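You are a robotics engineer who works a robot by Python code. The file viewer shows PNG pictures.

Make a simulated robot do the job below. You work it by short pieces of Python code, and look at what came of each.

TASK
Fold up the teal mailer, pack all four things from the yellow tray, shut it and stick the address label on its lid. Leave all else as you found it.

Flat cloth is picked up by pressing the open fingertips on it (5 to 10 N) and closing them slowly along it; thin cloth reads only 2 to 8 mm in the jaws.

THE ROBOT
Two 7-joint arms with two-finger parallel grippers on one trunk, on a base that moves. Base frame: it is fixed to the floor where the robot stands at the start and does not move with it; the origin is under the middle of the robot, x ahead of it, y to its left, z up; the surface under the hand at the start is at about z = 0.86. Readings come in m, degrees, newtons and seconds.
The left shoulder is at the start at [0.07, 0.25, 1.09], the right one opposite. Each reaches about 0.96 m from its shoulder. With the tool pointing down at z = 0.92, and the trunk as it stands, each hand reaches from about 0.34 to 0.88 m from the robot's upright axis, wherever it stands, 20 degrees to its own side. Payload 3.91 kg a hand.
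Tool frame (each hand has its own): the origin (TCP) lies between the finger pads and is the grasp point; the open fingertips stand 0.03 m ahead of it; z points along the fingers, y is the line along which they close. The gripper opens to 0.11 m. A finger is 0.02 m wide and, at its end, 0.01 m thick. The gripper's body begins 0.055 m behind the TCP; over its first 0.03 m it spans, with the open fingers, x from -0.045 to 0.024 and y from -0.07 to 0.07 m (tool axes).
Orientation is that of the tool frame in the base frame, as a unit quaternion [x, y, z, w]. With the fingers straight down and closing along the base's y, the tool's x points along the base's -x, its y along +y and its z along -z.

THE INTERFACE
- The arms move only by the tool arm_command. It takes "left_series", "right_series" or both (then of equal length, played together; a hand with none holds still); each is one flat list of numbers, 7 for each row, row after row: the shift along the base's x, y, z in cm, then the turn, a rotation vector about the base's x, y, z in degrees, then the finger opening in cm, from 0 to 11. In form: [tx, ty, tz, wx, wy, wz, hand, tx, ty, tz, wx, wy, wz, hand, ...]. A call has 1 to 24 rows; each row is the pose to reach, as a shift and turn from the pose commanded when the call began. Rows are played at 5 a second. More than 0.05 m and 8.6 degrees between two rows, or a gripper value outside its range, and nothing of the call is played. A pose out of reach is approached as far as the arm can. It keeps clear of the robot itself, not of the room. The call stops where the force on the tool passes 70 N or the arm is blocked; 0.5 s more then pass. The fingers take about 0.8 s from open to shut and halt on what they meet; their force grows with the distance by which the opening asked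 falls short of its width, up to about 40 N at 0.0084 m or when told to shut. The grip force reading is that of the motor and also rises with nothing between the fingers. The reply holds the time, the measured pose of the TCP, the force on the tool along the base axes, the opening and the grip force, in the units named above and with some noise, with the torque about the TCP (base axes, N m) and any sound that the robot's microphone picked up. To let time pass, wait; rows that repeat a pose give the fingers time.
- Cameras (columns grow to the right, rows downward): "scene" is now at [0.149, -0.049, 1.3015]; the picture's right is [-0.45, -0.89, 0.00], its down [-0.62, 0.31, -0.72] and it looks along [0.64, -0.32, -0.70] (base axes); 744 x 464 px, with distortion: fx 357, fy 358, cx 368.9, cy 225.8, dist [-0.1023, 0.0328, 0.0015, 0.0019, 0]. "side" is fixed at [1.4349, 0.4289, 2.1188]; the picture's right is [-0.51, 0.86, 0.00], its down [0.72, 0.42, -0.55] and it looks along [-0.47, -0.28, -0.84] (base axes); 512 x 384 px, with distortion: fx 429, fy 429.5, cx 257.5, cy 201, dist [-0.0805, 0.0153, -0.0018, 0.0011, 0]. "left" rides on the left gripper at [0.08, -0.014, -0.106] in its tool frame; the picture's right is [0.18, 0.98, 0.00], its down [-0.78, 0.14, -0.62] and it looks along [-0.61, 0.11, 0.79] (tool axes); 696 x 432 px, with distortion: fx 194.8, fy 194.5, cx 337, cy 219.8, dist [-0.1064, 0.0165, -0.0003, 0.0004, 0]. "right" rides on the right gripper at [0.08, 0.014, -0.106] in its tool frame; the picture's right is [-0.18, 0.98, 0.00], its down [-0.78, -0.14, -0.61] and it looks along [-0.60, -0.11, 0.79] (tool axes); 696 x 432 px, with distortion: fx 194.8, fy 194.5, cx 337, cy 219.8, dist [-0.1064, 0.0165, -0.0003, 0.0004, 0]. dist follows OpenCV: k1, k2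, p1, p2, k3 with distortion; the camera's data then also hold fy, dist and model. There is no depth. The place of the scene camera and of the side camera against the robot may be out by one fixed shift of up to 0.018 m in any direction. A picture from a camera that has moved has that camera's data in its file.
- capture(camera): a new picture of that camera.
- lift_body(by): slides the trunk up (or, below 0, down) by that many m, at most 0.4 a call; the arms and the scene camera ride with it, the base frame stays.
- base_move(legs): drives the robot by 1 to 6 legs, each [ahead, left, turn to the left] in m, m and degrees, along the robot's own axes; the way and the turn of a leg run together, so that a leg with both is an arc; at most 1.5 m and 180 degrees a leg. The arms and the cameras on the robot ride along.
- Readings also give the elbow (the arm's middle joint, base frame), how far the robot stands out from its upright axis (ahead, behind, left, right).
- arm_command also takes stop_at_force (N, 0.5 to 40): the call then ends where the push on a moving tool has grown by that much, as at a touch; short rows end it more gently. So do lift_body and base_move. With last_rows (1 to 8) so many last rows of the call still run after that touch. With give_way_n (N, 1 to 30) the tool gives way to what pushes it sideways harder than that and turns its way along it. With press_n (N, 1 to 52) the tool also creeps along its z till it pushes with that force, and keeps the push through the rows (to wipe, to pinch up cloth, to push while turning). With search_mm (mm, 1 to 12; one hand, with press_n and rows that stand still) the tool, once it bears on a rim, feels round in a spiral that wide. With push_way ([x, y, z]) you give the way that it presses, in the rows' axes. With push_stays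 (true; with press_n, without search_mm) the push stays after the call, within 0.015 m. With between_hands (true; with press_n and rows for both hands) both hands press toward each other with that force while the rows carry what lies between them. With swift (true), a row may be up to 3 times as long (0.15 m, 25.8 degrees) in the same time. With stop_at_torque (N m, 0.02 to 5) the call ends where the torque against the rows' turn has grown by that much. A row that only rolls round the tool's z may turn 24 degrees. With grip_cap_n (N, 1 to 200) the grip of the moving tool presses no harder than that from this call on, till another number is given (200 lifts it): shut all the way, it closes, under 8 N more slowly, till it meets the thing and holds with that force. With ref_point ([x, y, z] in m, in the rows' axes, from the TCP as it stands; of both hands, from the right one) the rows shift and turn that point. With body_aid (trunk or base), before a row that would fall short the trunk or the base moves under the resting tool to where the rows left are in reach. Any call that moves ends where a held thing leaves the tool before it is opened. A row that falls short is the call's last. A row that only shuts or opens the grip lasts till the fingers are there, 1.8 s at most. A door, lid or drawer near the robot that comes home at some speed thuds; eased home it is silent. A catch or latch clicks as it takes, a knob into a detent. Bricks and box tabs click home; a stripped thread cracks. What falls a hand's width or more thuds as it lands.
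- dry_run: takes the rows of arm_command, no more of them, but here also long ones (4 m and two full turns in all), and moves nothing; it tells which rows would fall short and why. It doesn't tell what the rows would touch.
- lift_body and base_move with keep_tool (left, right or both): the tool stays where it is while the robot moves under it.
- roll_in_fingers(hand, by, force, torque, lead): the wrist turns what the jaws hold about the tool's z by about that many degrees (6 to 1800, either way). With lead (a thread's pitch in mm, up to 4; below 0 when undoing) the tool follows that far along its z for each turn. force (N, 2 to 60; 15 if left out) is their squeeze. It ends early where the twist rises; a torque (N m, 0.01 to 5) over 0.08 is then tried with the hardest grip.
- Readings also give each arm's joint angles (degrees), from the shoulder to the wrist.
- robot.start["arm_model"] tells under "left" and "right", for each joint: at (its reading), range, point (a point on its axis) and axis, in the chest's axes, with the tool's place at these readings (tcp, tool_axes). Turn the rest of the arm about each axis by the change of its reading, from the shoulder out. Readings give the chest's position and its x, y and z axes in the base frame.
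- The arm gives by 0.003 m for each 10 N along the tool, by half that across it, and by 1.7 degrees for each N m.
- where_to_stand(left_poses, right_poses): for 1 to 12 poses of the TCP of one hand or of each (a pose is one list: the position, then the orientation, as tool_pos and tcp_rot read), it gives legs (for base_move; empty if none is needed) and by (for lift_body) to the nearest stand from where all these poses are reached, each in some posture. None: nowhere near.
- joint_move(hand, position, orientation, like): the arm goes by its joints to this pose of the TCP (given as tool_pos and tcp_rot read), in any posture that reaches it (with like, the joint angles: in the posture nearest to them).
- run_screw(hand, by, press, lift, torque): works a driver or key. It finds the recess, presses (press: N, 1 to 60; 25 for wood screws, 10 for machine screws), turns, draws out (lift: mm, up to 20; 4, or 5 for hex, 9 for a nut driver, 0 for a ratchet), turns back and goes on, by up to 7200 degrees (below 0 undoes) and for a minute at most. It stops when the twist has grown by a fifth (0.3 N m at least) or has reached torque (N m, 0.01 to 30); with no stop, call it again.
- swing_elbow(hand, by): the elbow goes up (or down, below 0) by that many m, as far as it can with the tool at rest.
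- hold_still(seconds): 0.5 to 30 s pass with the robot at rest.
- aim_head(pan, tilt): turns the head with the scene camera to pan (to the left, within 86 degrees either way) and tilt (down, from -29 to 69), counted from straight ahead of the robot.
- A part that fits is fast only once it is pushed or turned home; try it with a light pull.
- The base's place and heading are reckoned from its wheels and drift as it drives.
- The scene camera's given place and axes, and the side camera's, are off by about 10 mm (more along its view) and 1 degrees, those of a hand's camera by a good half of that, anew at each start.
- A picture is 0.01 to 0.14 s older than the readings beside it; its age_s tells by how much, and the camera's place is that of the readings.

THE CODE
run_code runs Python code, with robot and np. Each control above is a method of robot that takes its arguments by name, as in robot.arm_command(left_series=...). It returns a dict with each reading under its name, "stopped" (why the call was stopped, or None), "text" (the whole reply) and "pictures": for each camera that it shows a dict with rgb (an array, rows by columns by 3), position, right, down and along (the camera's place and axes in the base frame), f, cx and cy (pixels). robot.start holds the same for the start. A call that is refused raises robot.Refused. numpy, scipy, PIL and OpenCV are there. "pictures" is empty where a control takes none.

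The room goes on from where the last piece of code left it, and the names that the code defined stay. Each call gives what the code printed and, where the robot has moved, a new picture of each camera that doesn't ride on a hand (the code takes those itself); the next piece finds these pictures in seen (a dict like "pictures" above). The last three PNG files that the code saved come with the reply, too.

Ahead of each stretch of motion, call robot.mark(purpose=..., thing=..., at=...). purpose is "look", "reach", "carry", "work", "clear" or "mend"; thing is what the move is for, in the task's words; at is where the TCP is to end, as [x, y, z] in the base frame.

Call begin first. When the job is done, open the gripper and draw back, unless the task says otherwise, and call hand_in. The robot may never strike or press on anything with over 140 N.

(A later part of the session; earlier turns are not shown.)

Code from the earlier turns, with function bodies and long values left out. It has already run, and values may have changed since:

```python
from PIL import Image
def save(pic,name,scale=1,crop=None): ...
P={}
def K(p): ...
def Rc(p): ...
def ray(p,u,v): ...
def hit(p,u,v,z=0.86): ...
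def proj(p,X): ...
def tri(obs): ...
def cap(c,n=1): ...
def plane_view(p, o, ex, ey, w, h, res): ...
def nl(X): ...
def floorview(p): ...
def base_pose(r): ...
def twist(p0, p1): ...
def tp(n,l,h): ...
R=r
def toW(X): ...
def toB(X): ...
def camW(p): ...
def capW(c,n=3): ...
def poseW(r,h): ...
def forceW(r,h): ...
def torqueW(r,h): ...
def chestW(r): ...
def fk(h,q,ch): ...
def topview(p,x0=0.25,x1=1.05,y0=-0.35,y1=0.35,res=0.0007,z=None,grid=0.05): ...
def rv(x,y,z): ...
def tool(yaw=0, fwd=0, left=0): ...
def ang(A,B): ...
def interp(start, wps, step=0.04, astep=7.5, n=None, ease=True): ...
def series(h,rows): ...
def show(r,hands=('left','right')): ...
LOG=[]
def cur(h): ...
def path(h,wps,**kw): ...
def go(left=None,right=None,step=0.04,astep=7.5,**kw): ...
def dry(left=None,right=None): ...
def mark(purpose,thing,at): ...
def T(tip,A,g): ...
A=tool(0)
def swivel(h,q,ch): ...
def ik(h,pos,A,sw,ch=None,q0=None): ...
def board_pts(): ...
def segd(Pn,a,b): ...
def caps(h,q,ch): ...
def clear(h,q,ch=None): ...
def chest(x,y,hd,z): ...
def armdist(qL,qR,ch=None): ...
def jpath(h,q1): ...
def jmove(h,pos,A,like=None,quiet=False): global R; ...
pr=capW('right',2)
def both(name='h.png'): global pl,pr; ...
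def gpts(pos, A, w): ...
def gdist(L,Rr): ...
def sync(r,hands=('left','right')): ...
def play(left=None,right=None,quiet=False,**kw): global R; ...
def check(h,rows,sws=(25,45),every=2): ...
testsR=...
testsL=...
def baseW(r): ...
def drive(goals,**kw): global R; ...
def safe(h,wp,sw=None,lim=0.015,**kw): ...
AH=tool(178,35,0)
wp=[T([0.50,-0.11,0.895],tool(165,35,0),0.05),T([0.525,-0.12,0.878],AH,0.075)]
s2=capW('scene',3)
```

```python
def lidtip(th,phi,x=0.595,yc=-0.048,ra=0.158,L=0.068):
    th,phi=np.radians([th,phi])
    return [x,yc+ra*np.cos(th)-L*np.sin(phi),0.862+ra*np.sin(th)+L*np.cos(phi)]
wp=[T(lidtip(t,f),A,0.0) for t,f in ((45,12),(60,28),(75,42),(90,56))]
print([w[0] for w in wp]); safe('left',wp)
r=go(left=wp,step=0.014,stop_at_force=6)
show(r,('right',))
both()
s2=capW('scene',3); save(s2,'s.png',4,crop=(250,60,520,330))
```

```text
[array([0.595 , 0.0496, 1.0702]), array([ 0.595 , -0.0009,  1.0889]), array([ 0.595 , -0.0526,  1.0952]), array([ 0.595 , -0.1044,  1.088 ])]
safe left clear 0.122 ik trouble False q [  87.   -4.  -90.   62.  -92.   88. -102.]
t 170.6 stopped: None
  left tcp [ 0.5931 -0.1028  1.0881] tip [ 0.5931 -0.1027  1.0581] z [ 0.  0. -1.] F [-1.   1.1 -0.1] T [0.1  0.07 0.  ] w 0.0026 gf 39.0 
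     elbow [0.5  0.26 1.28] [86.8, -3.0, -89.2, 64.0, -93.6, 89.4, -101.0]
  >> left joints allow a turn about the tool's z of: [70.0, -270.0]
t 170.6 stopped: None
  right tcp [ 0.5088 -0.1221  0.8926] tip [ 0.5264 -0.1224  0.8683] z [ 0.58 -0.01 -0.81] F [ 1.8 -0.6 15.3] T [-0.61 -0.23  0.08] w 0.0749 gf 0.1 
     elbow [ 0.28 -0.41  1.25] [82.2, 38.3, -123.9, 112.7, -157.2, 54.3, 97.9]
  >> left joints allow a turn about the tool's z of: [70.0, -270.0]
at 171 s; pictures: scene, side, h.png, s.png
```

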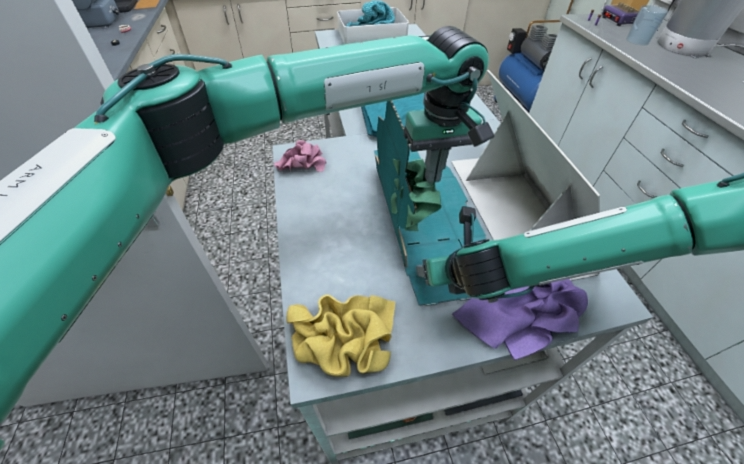

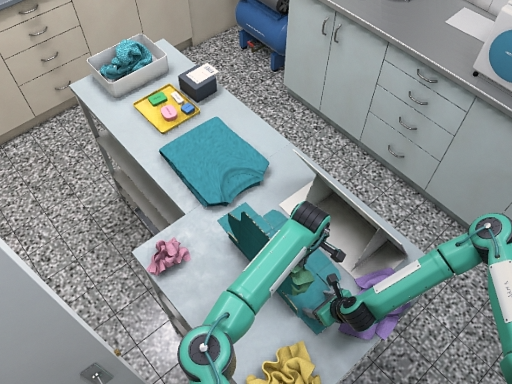

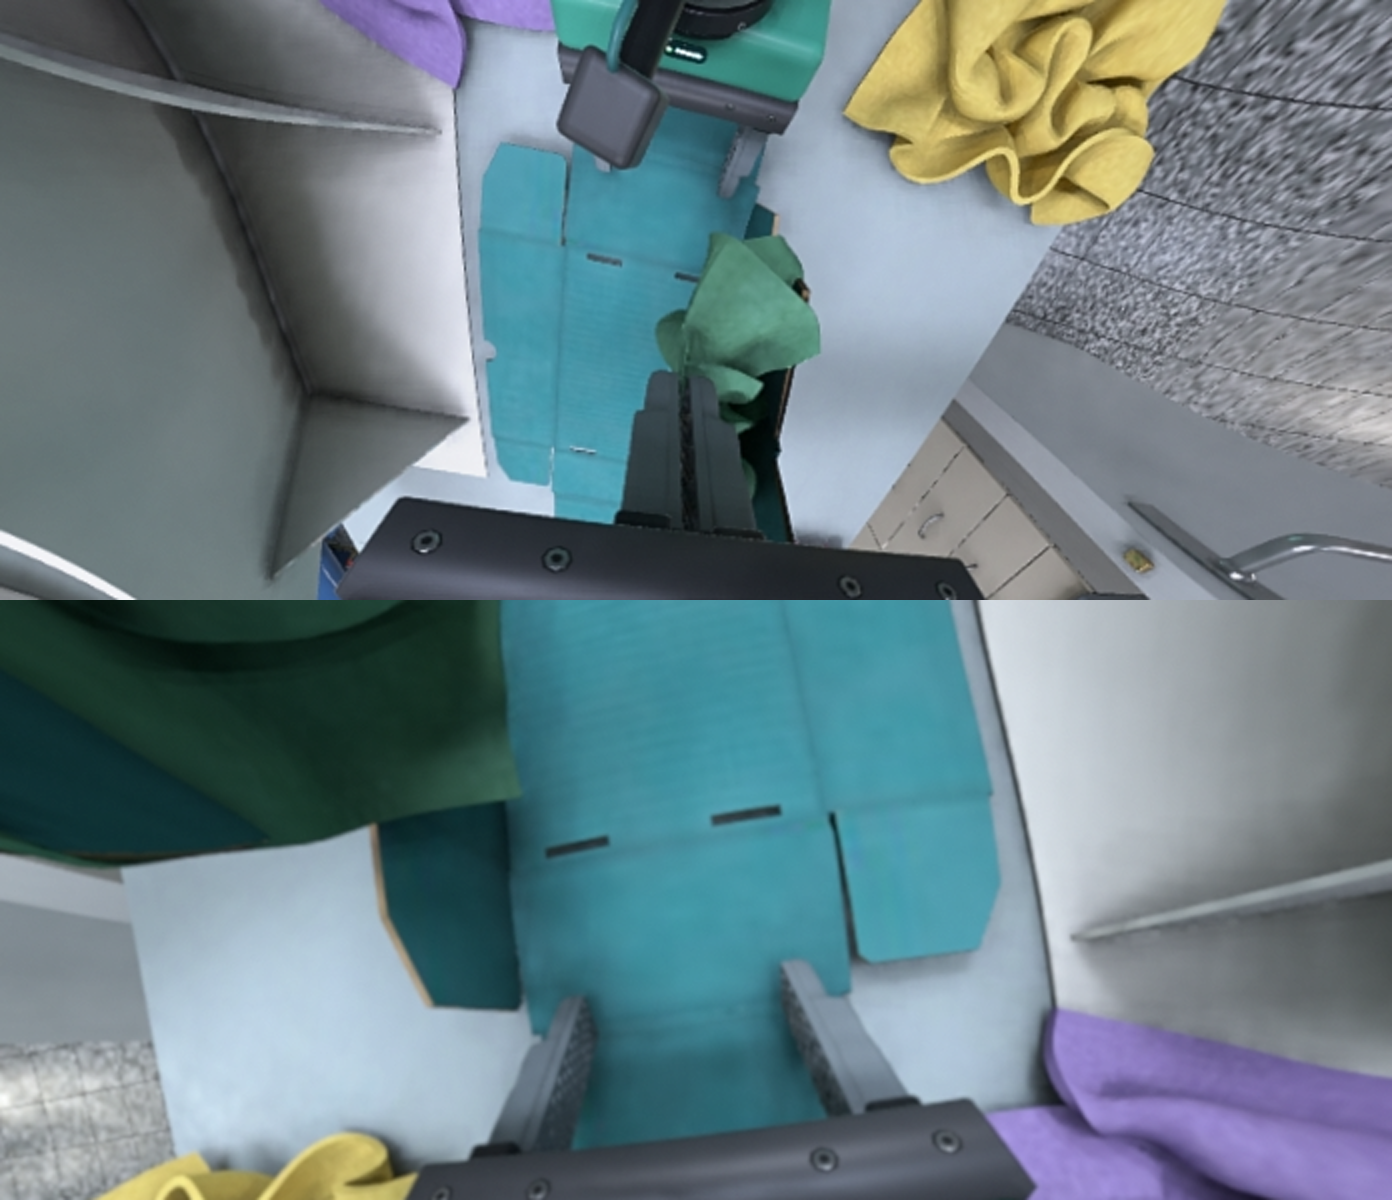

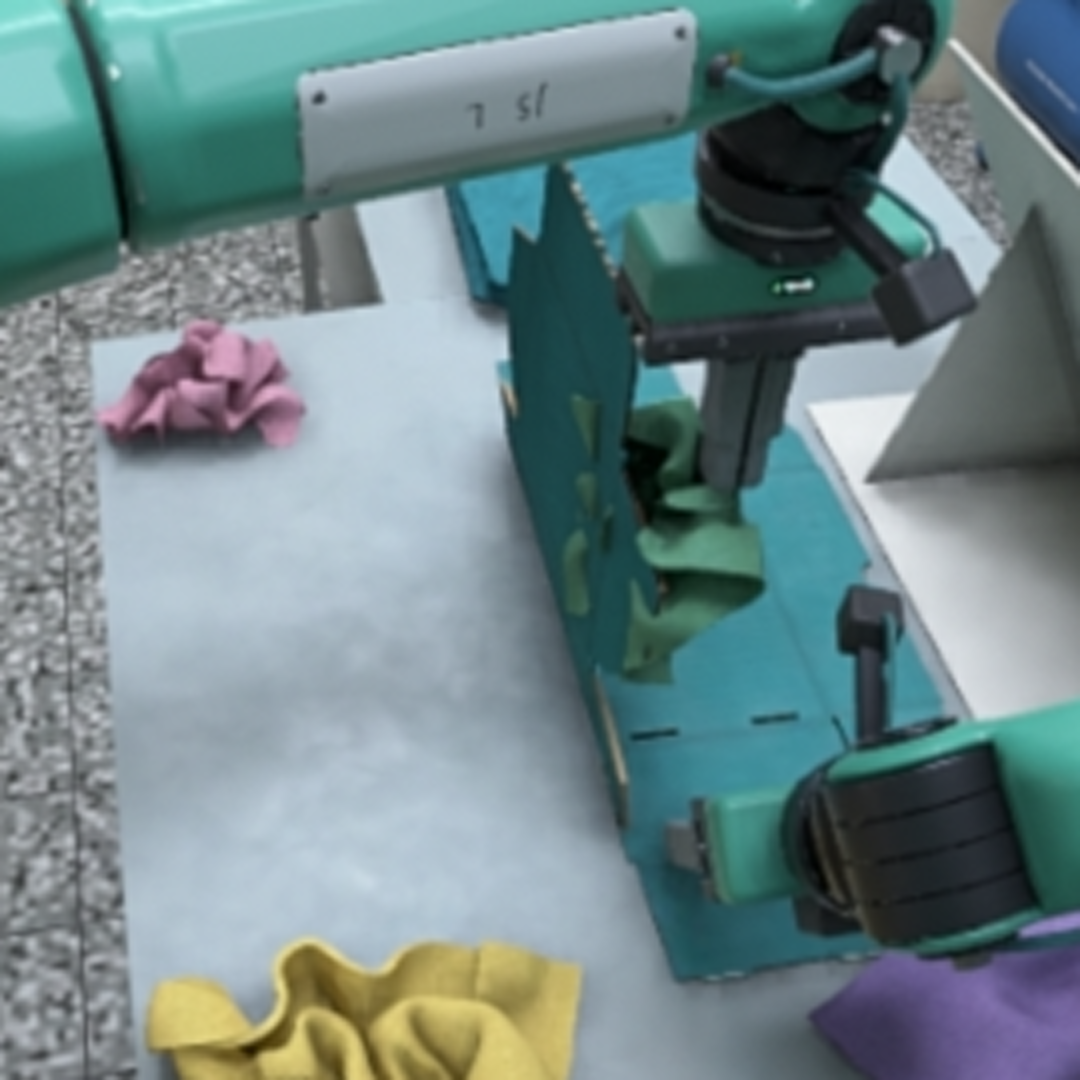

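```python
s2=capW('scene',16); P['lid90']=s2
save(s2,'a.png',9,crop=(365,130,455,250))
im=plane_view(s2,[0.88,-0.035,1.15],[-1,0,0],[0,0,-1],0.40,0.30,0.0004)
Image.fromarray(im).save('b.png')
```

```text
at 171 s; pictures: a.png, b.png
```

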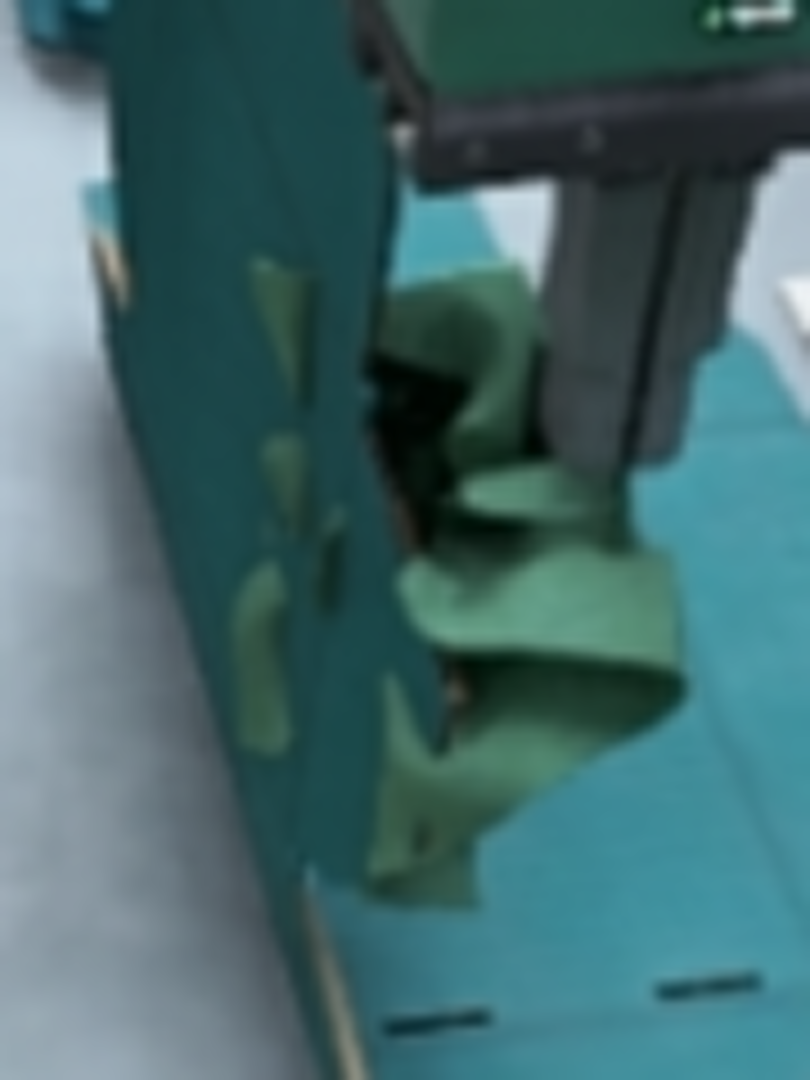

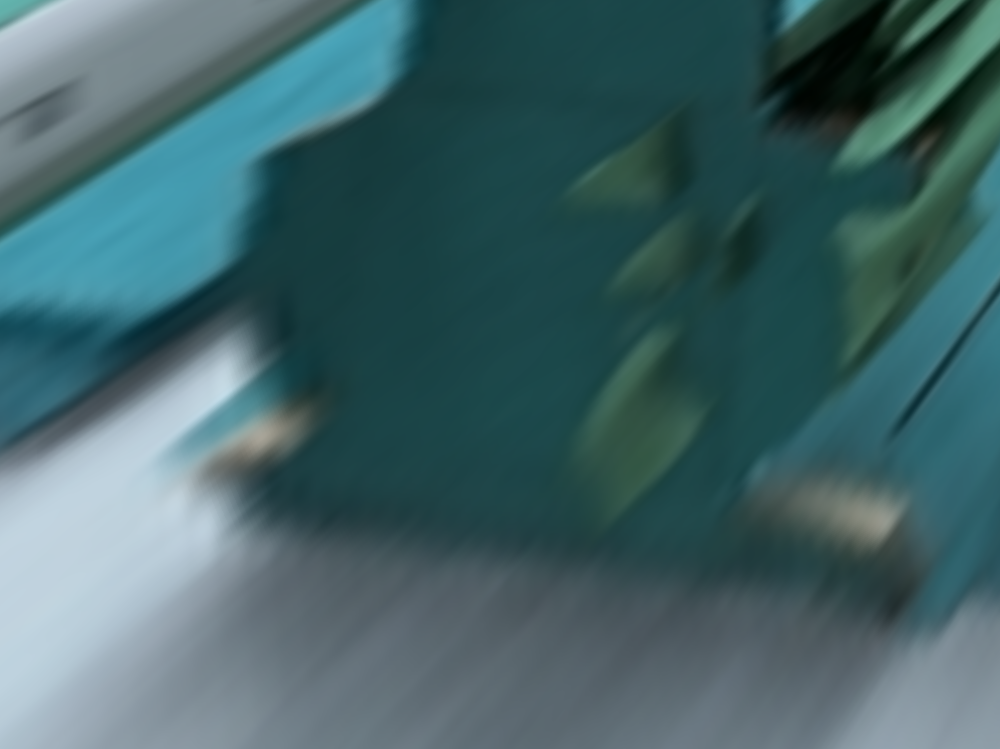

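```python
mark('mend','green cloth caught in the mailer lid',[0.60,0.175,0.92])
wp=[T(lidtip(t,f,x=0.597,L=0.064),A,0.0) for t,f in ((78,20),(58,-15),(38,-42),(20,-62),(8,-76))]
print([w[0] for w in wp]); safe('left',wp)
r=go(left=wp,step=0.02,stop_at_force=10)
show(r,('right',))
both()
s2=capW('scene',3)
Image.fromarray(np.hstack([topview(x,x0=0.45,x1=0.9,y0=-0.27,y1=0.26,res=0.0006,z=0.864) for x in (s2,pr)])).save('a.png')
```

```text
[array([ 0.597 , -0.037 ,  1.1067]), array([0.597 , 0.0523, 1.0878]), array([0.597 , 0.1193, 1.0368]), array([0.597 , 0.157 , 0.9761]), array([0.597 , 0.1706, 0.9295])]
safe left clear 0.14 ik trouble False q [  71.   34.  -92.   94. -107.   79. -106.]
t 185.6 stopped: None
  left tcp [0.5945 0.1702 0.9315] tip [0.5944 0.1699 0.9015] z [-0.   -0.01 -1.  ] F [-2.1 -9.1 -1.2] T [-0.26  0.12 -0.15] w 0.0023 gf 39.3 
     elbow [0.48 0.51 1.21] [74.0, 34.2, -95.5, 95.2, -104.7, 76.4, -104.8]
  >> left joints allow a turn about the tool's z of: [70.0, -300.0]
t 185.6 stopped: None
  right tcp [ 0.5084 -0.1203  0.8931] tip [ 0.526  -0.1204  0.8688] z [ 0.58 -0.01 -0.81] F [ 2.   3.5 14.7] T [-0.5  -0.18  0.07] w 0.0746 gf 0.1 
     elbow [ 0.28 -0.41  1.25] [82.2, 38.3, -123.9, 112.7, -157.1, 54.1, 97.9]
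  >> left joints allow a turn about the tool's z of: [70.0, -300.0]
at 186 s; pictures: scene, side, h.png, a.png
```

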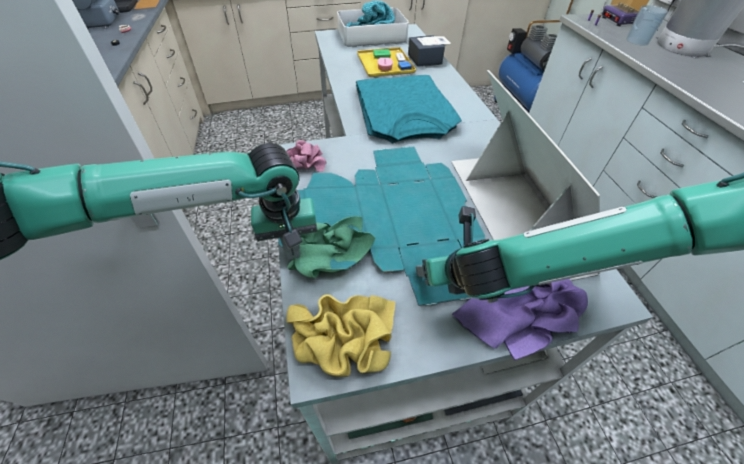

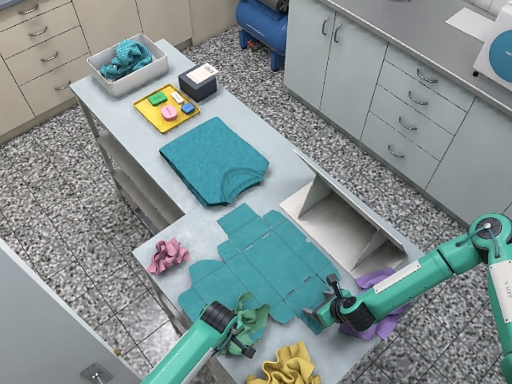

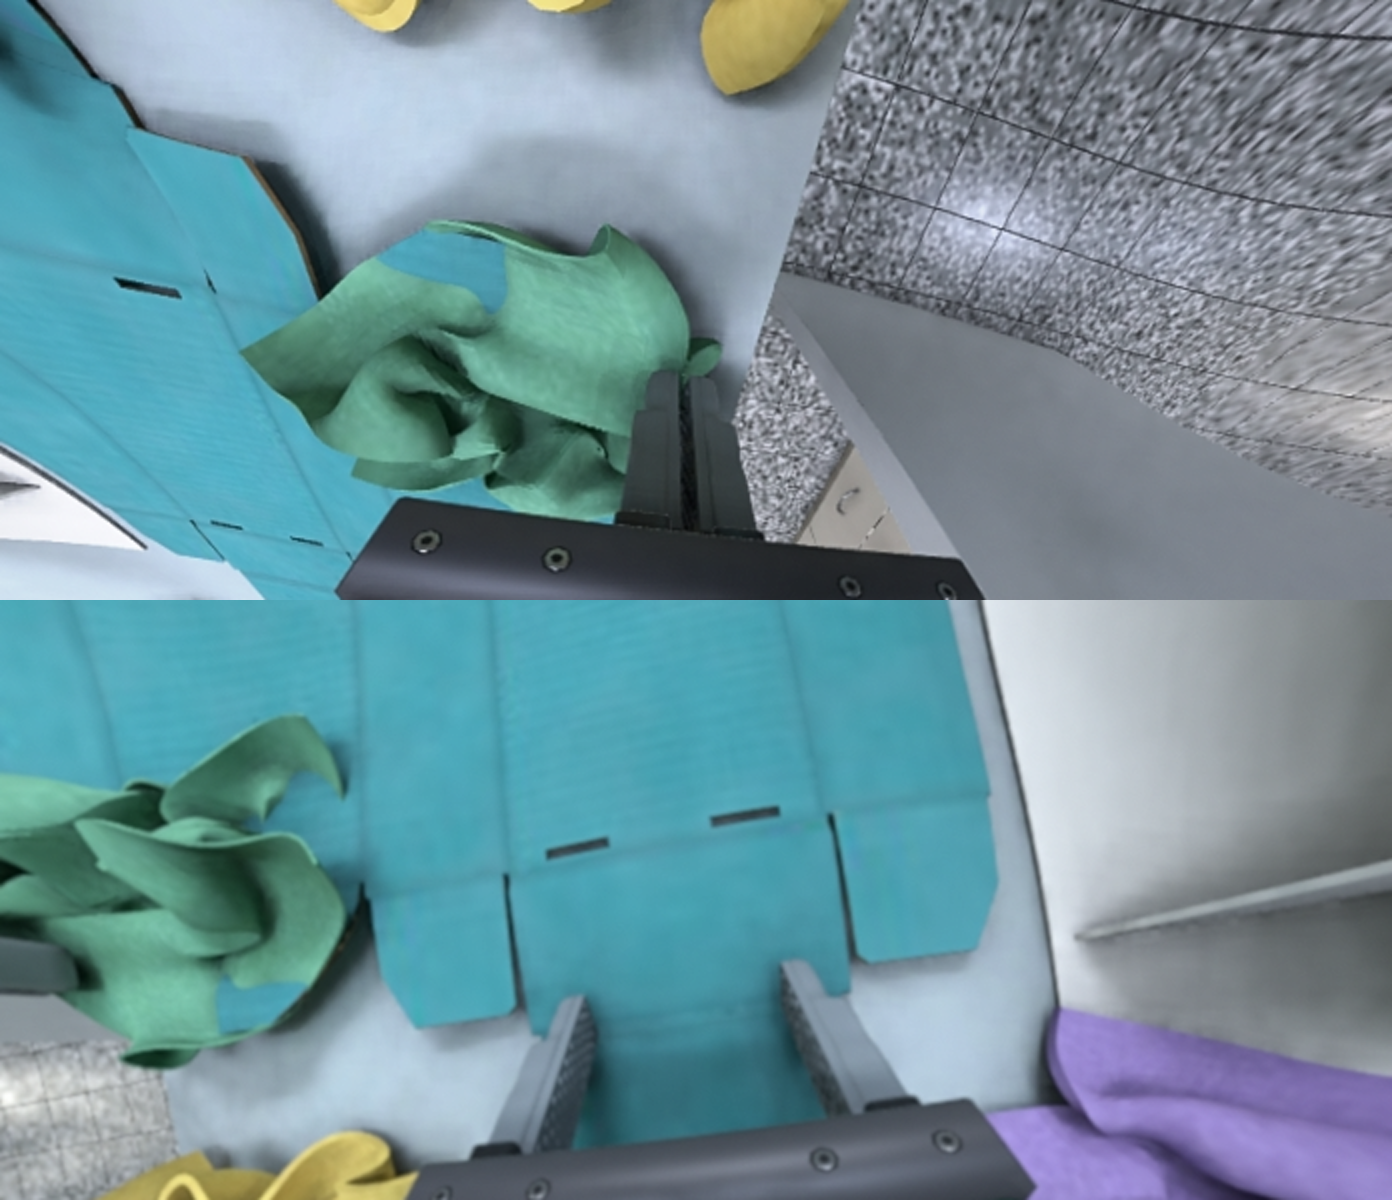

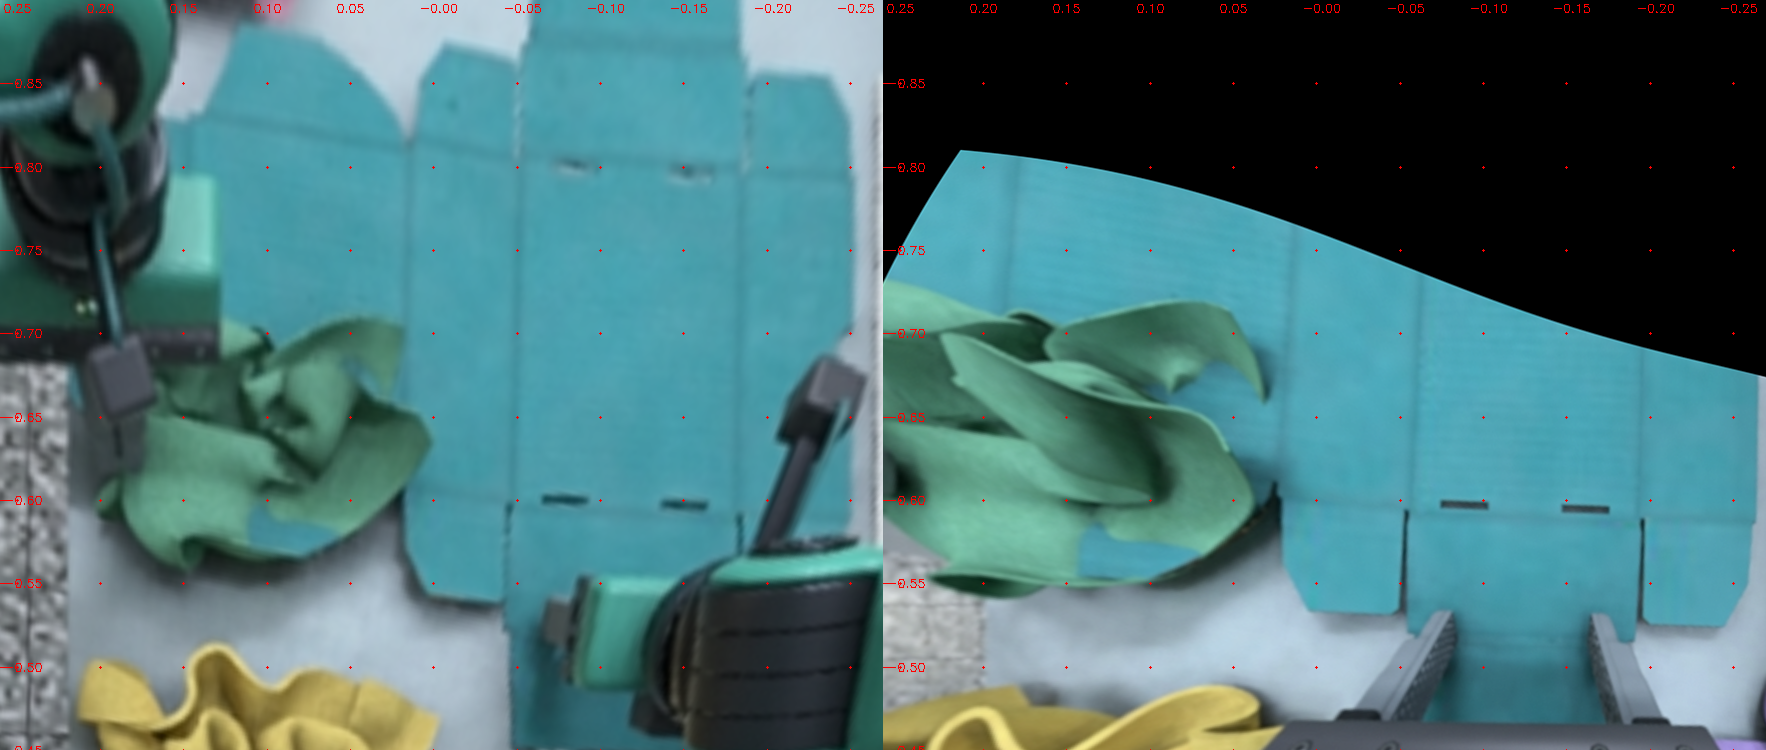

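```python
sync(R)
AH2=tool(178,35,-1.5)
wp=[T([0.53,-0.118,0.882],AH,0.075),T([0.605,-0.10,0.882],AH2,0.05),T([0.61,-0.10,0.873],AH2,0.05)]
safe('right',wp,lim=-0.01)
wp2=[T([0.53,-0.118,0.882],AH,0.075),T([0.60,-0.05,0.895],AH2,0.06),T([0.605,-0.05,0.88],AH2,0.06)]
safe('right',wp2,lim=-0.01)
print(gdist(T([0.595,0.16,0.90],A,0.003),wp2[-1]))
```

```text
safe right clear 0.012 ik trouble False q [  83.   30. -121.   98. -145.   50.   90.]
safe right clear 0.025 ik trouble False q [  84.   24. -121.   99. -145.   54.   95.]
0.064
at 186 s; pictures: none, as the robot has not moved
```

```python
r=go(left=[T([0.597,0.162,0.89],A,0.0)],right=wp2,step=0.025,quiet=True)
r=play(right=[cur('right')]*7,press_n=40,push_way=[0,0,-1],push_stays=True)
r=go(left=[T([0.60,0.165,0.879],A,0.0)],step=0.006,quiet=True)
r=play(left=[cur('left')]*10,press_n=28,push_way=[0.05,1,0])
show(r,('right',))
both()
s2=capW('scene',3); save(s2,'s.png',4,crop=(230,110,500,380))
```

```text
t 189.1 stopped: None
  right tcp [ 0.5882 -0.0473  0.8934] tip [ 0.6056 -0.048   0.869 ] z [ 0.58 -0.02 -0.81] F [-5.5 -3.8 42.1] T [-0.12 -0.25 -0.01] w 0.0598 gf 0.7 
     elbow [ 0.34 -0.33  1.24] [81.1, 24.0, -119.2, 97.9, -146.8, 54.0, 94.8]
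  >> right joints allow a turn about the tool's z of: [120.0, -290.0]
t 192.9 stopped: None
  left tcp [0.6029 0.1996 0.9103] tip [0.6029 0.199  0.8803] z [ 0.   -0.02 -1.  ] F [ -1.6 -17.1  -2.6] T [-0.39  0.09 -0.37] w 0.0031 gf 39.7 
     elbow [0.47 0.53 1.2 ] [72.2, 37.1, -96.1, 94.0, -105.5, 73.4, -109.1]
  >> left joints allow a turn about the tool's z of: [60.0, -290.0]
t 192.9 stopped: None
  right tcp [ 0.5885 -0.0465  0.8928] tip [ 0.6059 -0.0469  0.8684] z [ 0.58 -0.01 -0.81] F [-2.8  3.8 39.1] T [-0.18 -0.31  0.1 ] w 0.0598 gf 0.8 
     elbow [ 0.34 -0.33  1.24] [81.1, 23.8, -119.2, 97.9, -146.9, 53.8, 94.6]
  >> left joints allow a turn about the tool's z of: [60.0, -290.0]
at 193 s; pictures: scene, side, h.png, s.png
```

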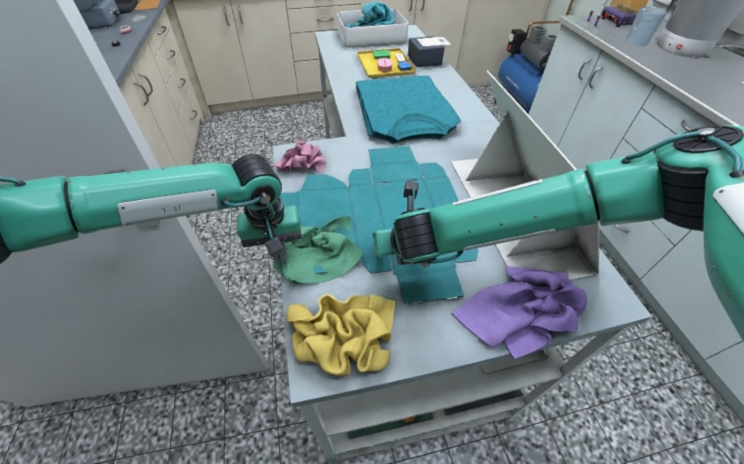

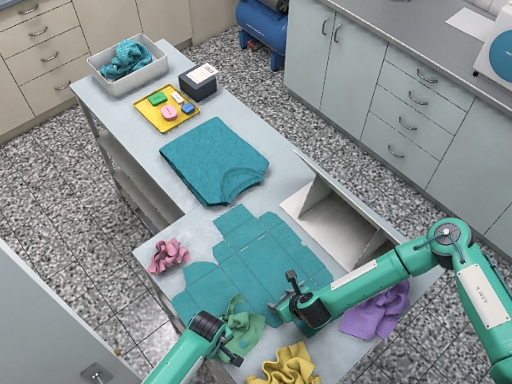

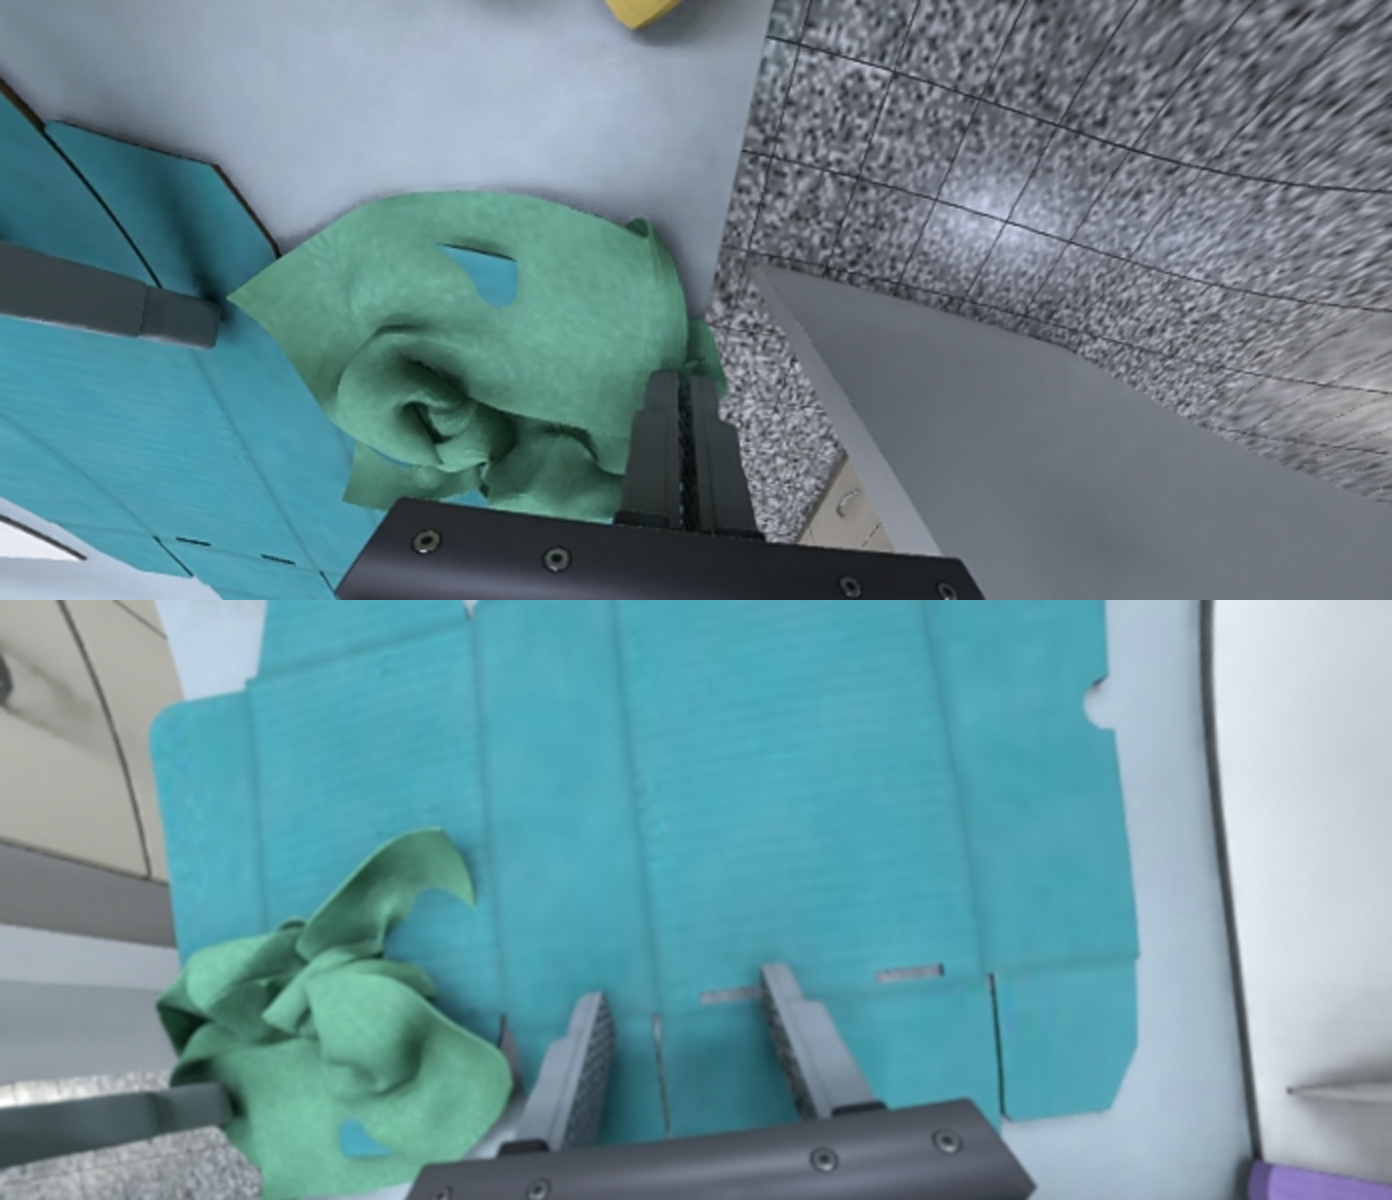

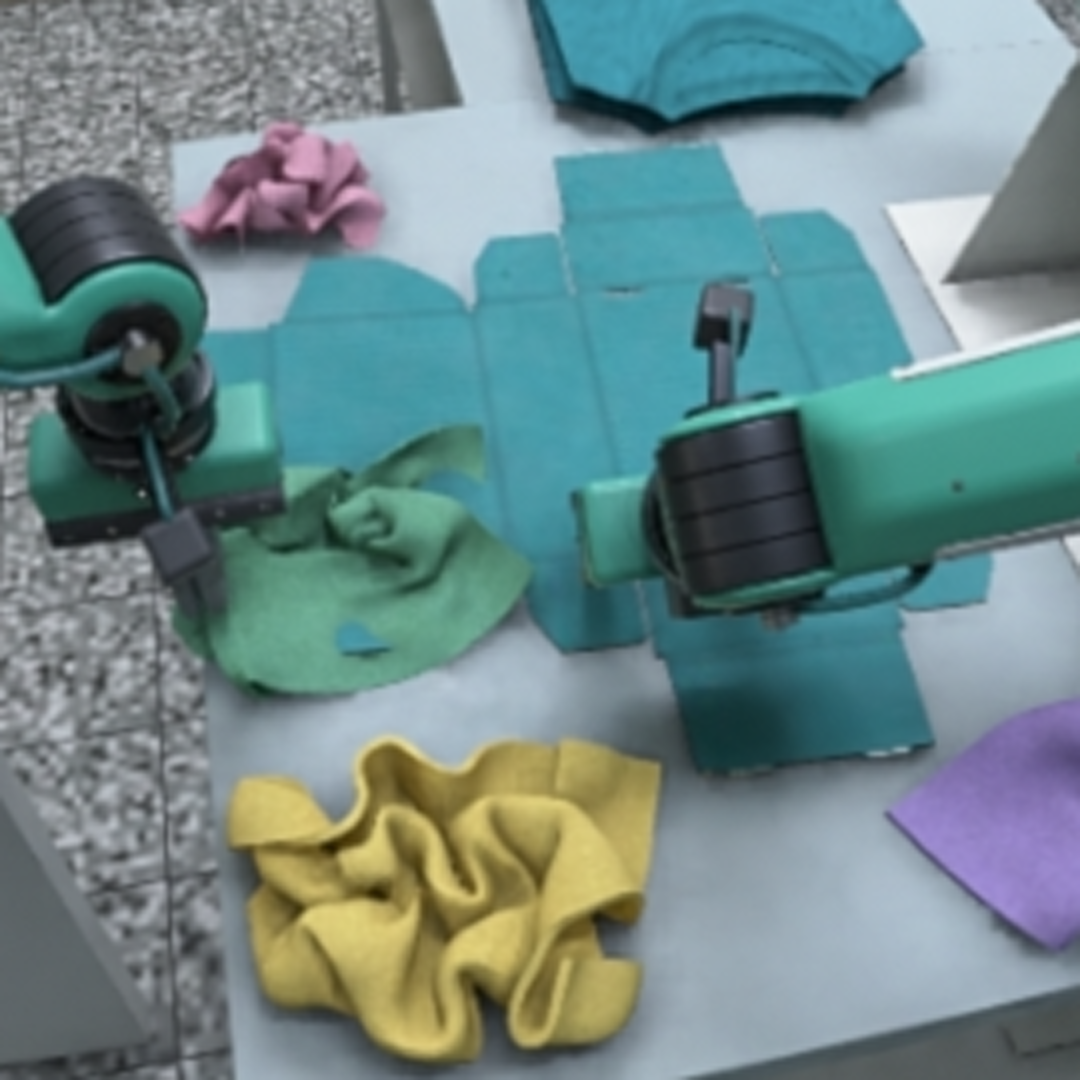

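```python
r=play(left=[cur('left')]*12,press_n=30,push_way=[0.0,1,0])
show(r,('right',))
both()
s2=capW('scene',3); save(s2,'s.png',4,crop=(230,110,500,380))
```

```text
t 195.5 stopped: None
  left tcp [0.6005 0.2134 0.91  ] tip [0.6005 0.2126 0.88  ] z [-0.   -0.03 -1.  ] F [ -1.2 -26.7  -4.3] T [-0.61  0.09 -0.58] w 0.0055 gf 40.2 
     elbow [0.46 0.55 1.21] [72.0, 39.1, -96.0, 95.2, -105.4, 72.8, -110.4]
  >> left joints allow a turn about the tool's z of: [60.0, -290.0]
t 195.5 stopped: None
  right tcp [ 0.5895 -0.0413  0.8919] tip [ 0.607  -0.0414  0.8675] z [ 0.58 -0.   -0.81] F [ 0.3 14.3 37.2] T [-0.01 -0.37  0.34] w 0.0597 gf 0.3 
     elbow [ 0.34 -0.33  1.24] [81.0, 23.8, -119.1, 98.0, -147.3, 53.2, 94.6]
  >> left joints allow a turn about the tool's z of: [60.0, -290.0]
at 196 s; pictures: scene, side, h.png, s.png
```

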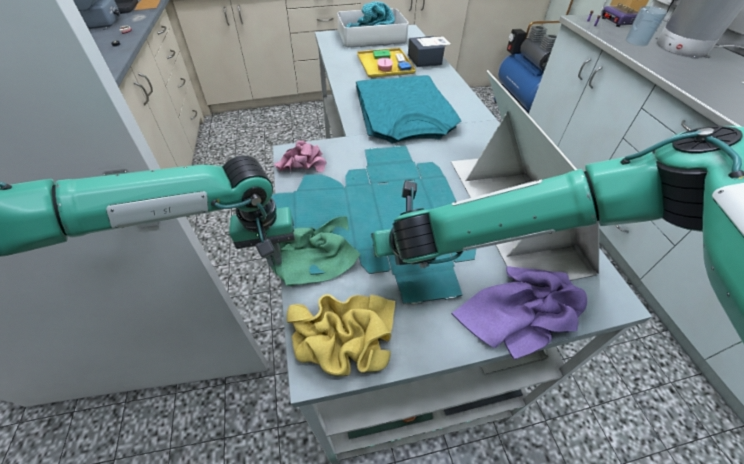

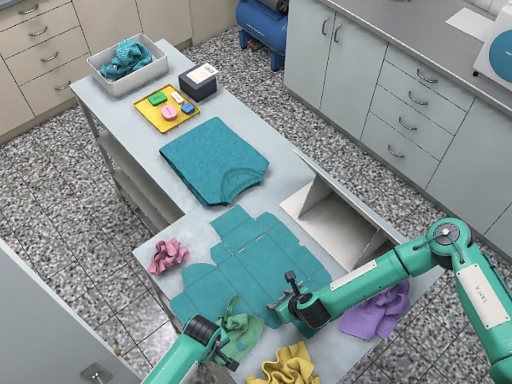

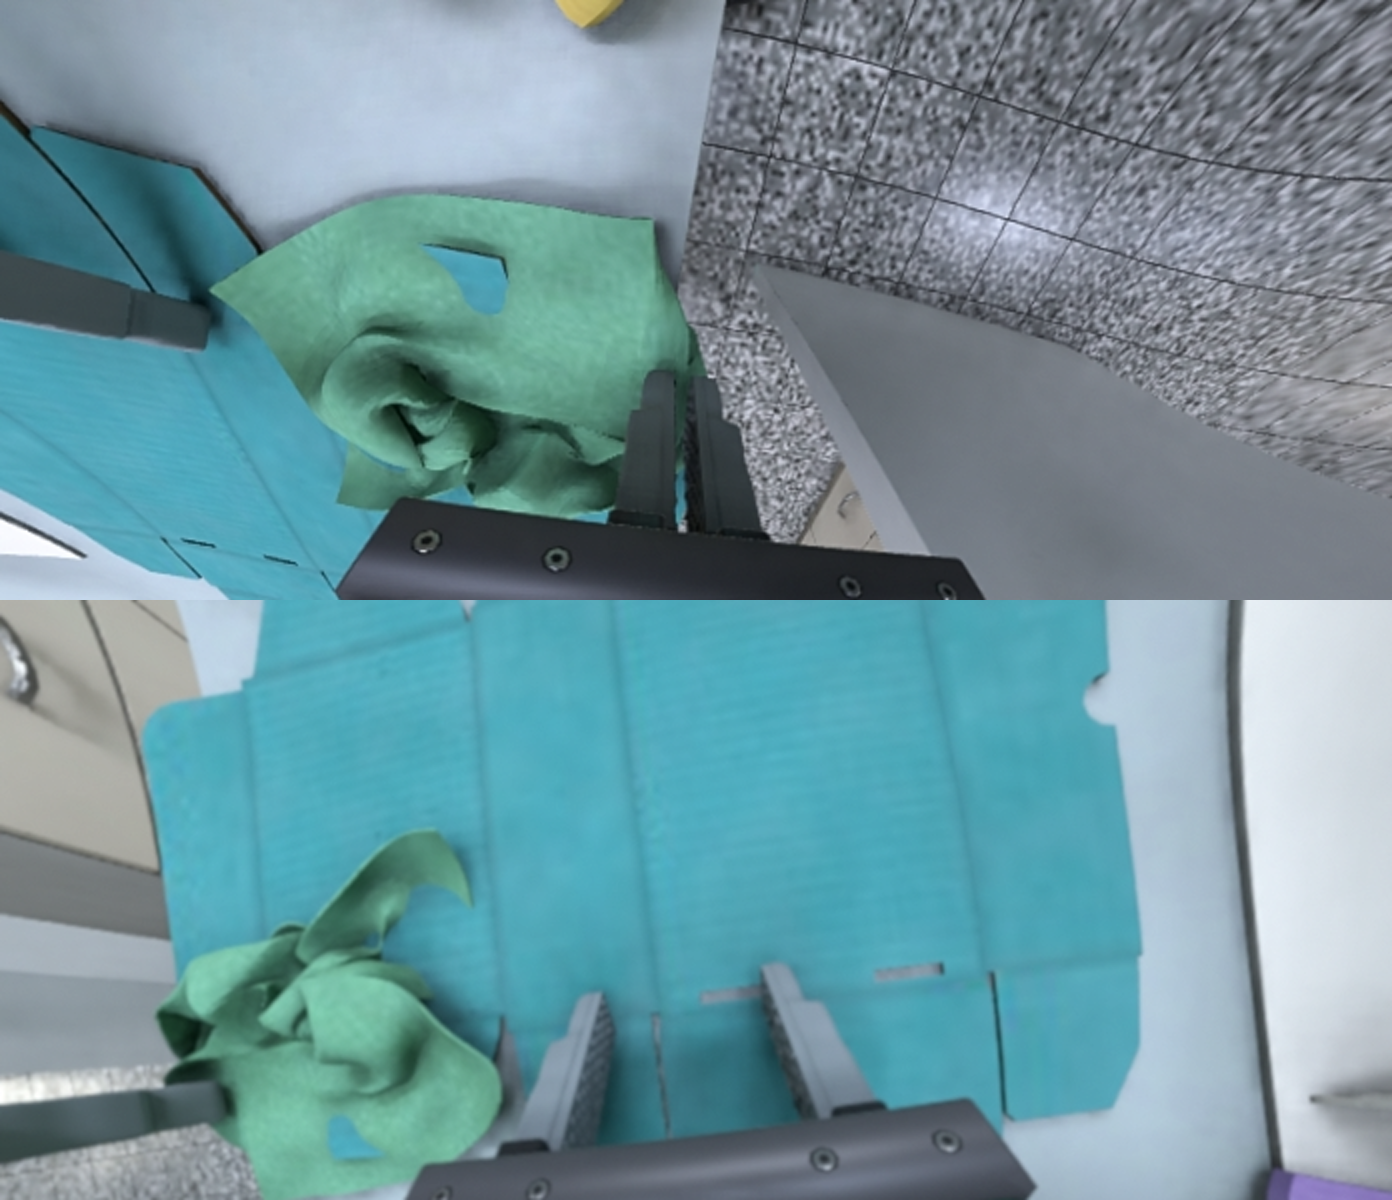

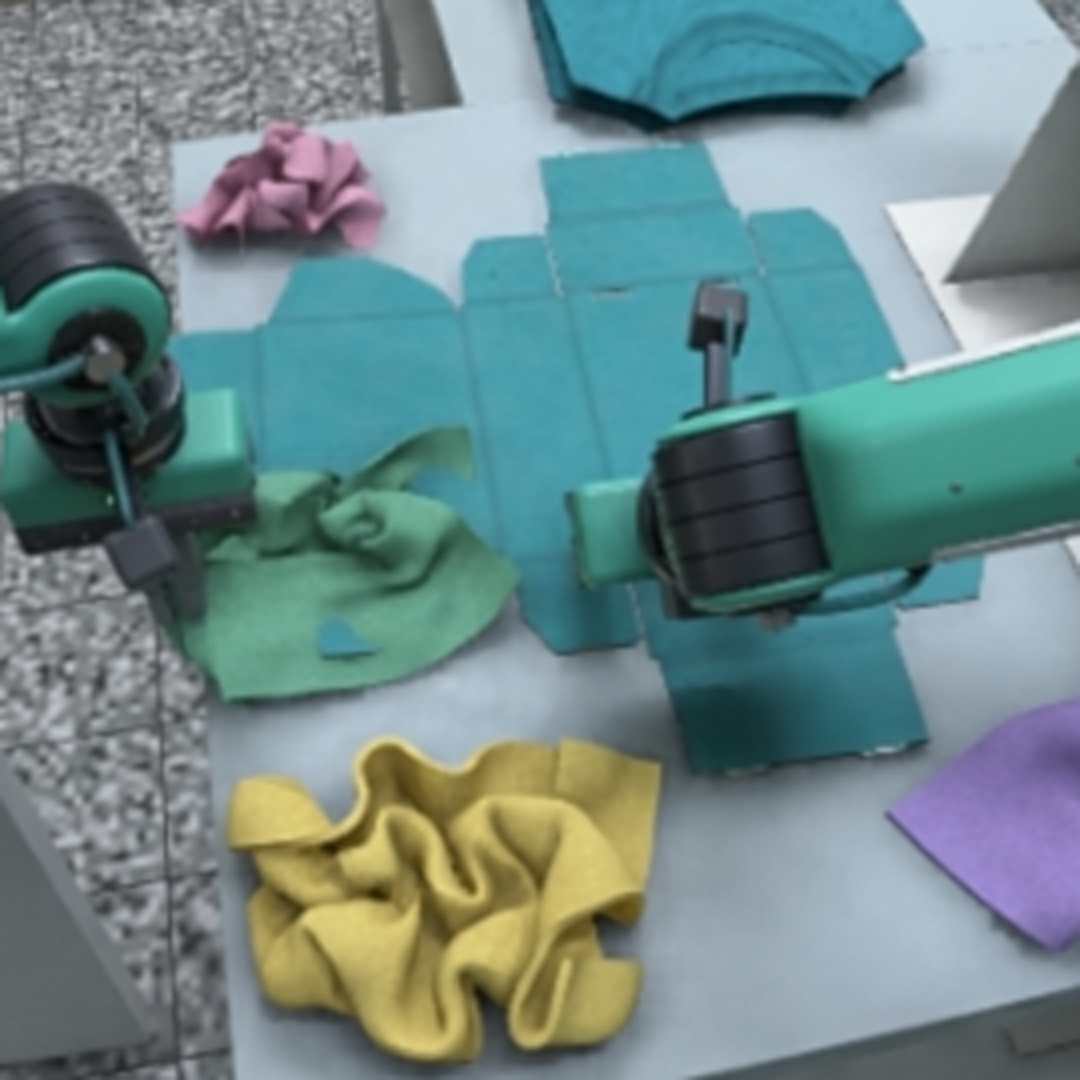

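```python
sync(R,('left',))
r=go(left=[T([0.60,0.19,0.885],A,0.0)],step=0.012,quiet=True)
r=go(left=[T([0.612,0.168,0.922],A,0.0),T([0.637,0.145,0.93],A,0.0),T([0.658,0.135,0.915],A,0.0)],step=0.008,stop_at_force=9)
show(r,('right',))
both()
s2=capW('scene',3); save(s2,'s.png',4,crop=(230,110,500,380))
```

```text
t 201.9 stopped: None
  left tcp [0.6557 0.1353 0.9448] tip [0.6554 0.1355 0.9148] z [-0.01  0.01 -1.  ] F [-5.4  1.5 -1.8] T [ 0.1   0.25 -0.06] w 0.0023 gf 38.6 
     elbow [0.5  0.46 1.22] [75.5, 25.6, -93.3, 79.2, -101.0, 78.9, -113.0]
  >> left joints allow a turn about the tool's z of: [60.0, -290.0]
t 201.9 stopped: None
  right tcp [ 0.5893 -0.0422  0.8909] tip [ 0.6068 -0.0428  0.8666] z [ 0.58 -0.02 -0.81] F [ 1.5  7.1 39.6] T [-0.07 -0.35 -0.54] w 0.0598 gf 0.2 
     elbow [ 0.34 -0.33  1.24] [80.7, 23.6, -118.8, 97.6, -147.3, 54.5, 95.8]
  >> left joints allow a turn about the tool's z of: [60.0, -290.0]
at 202 s; pictures: scene, side, h.png, s.png
```

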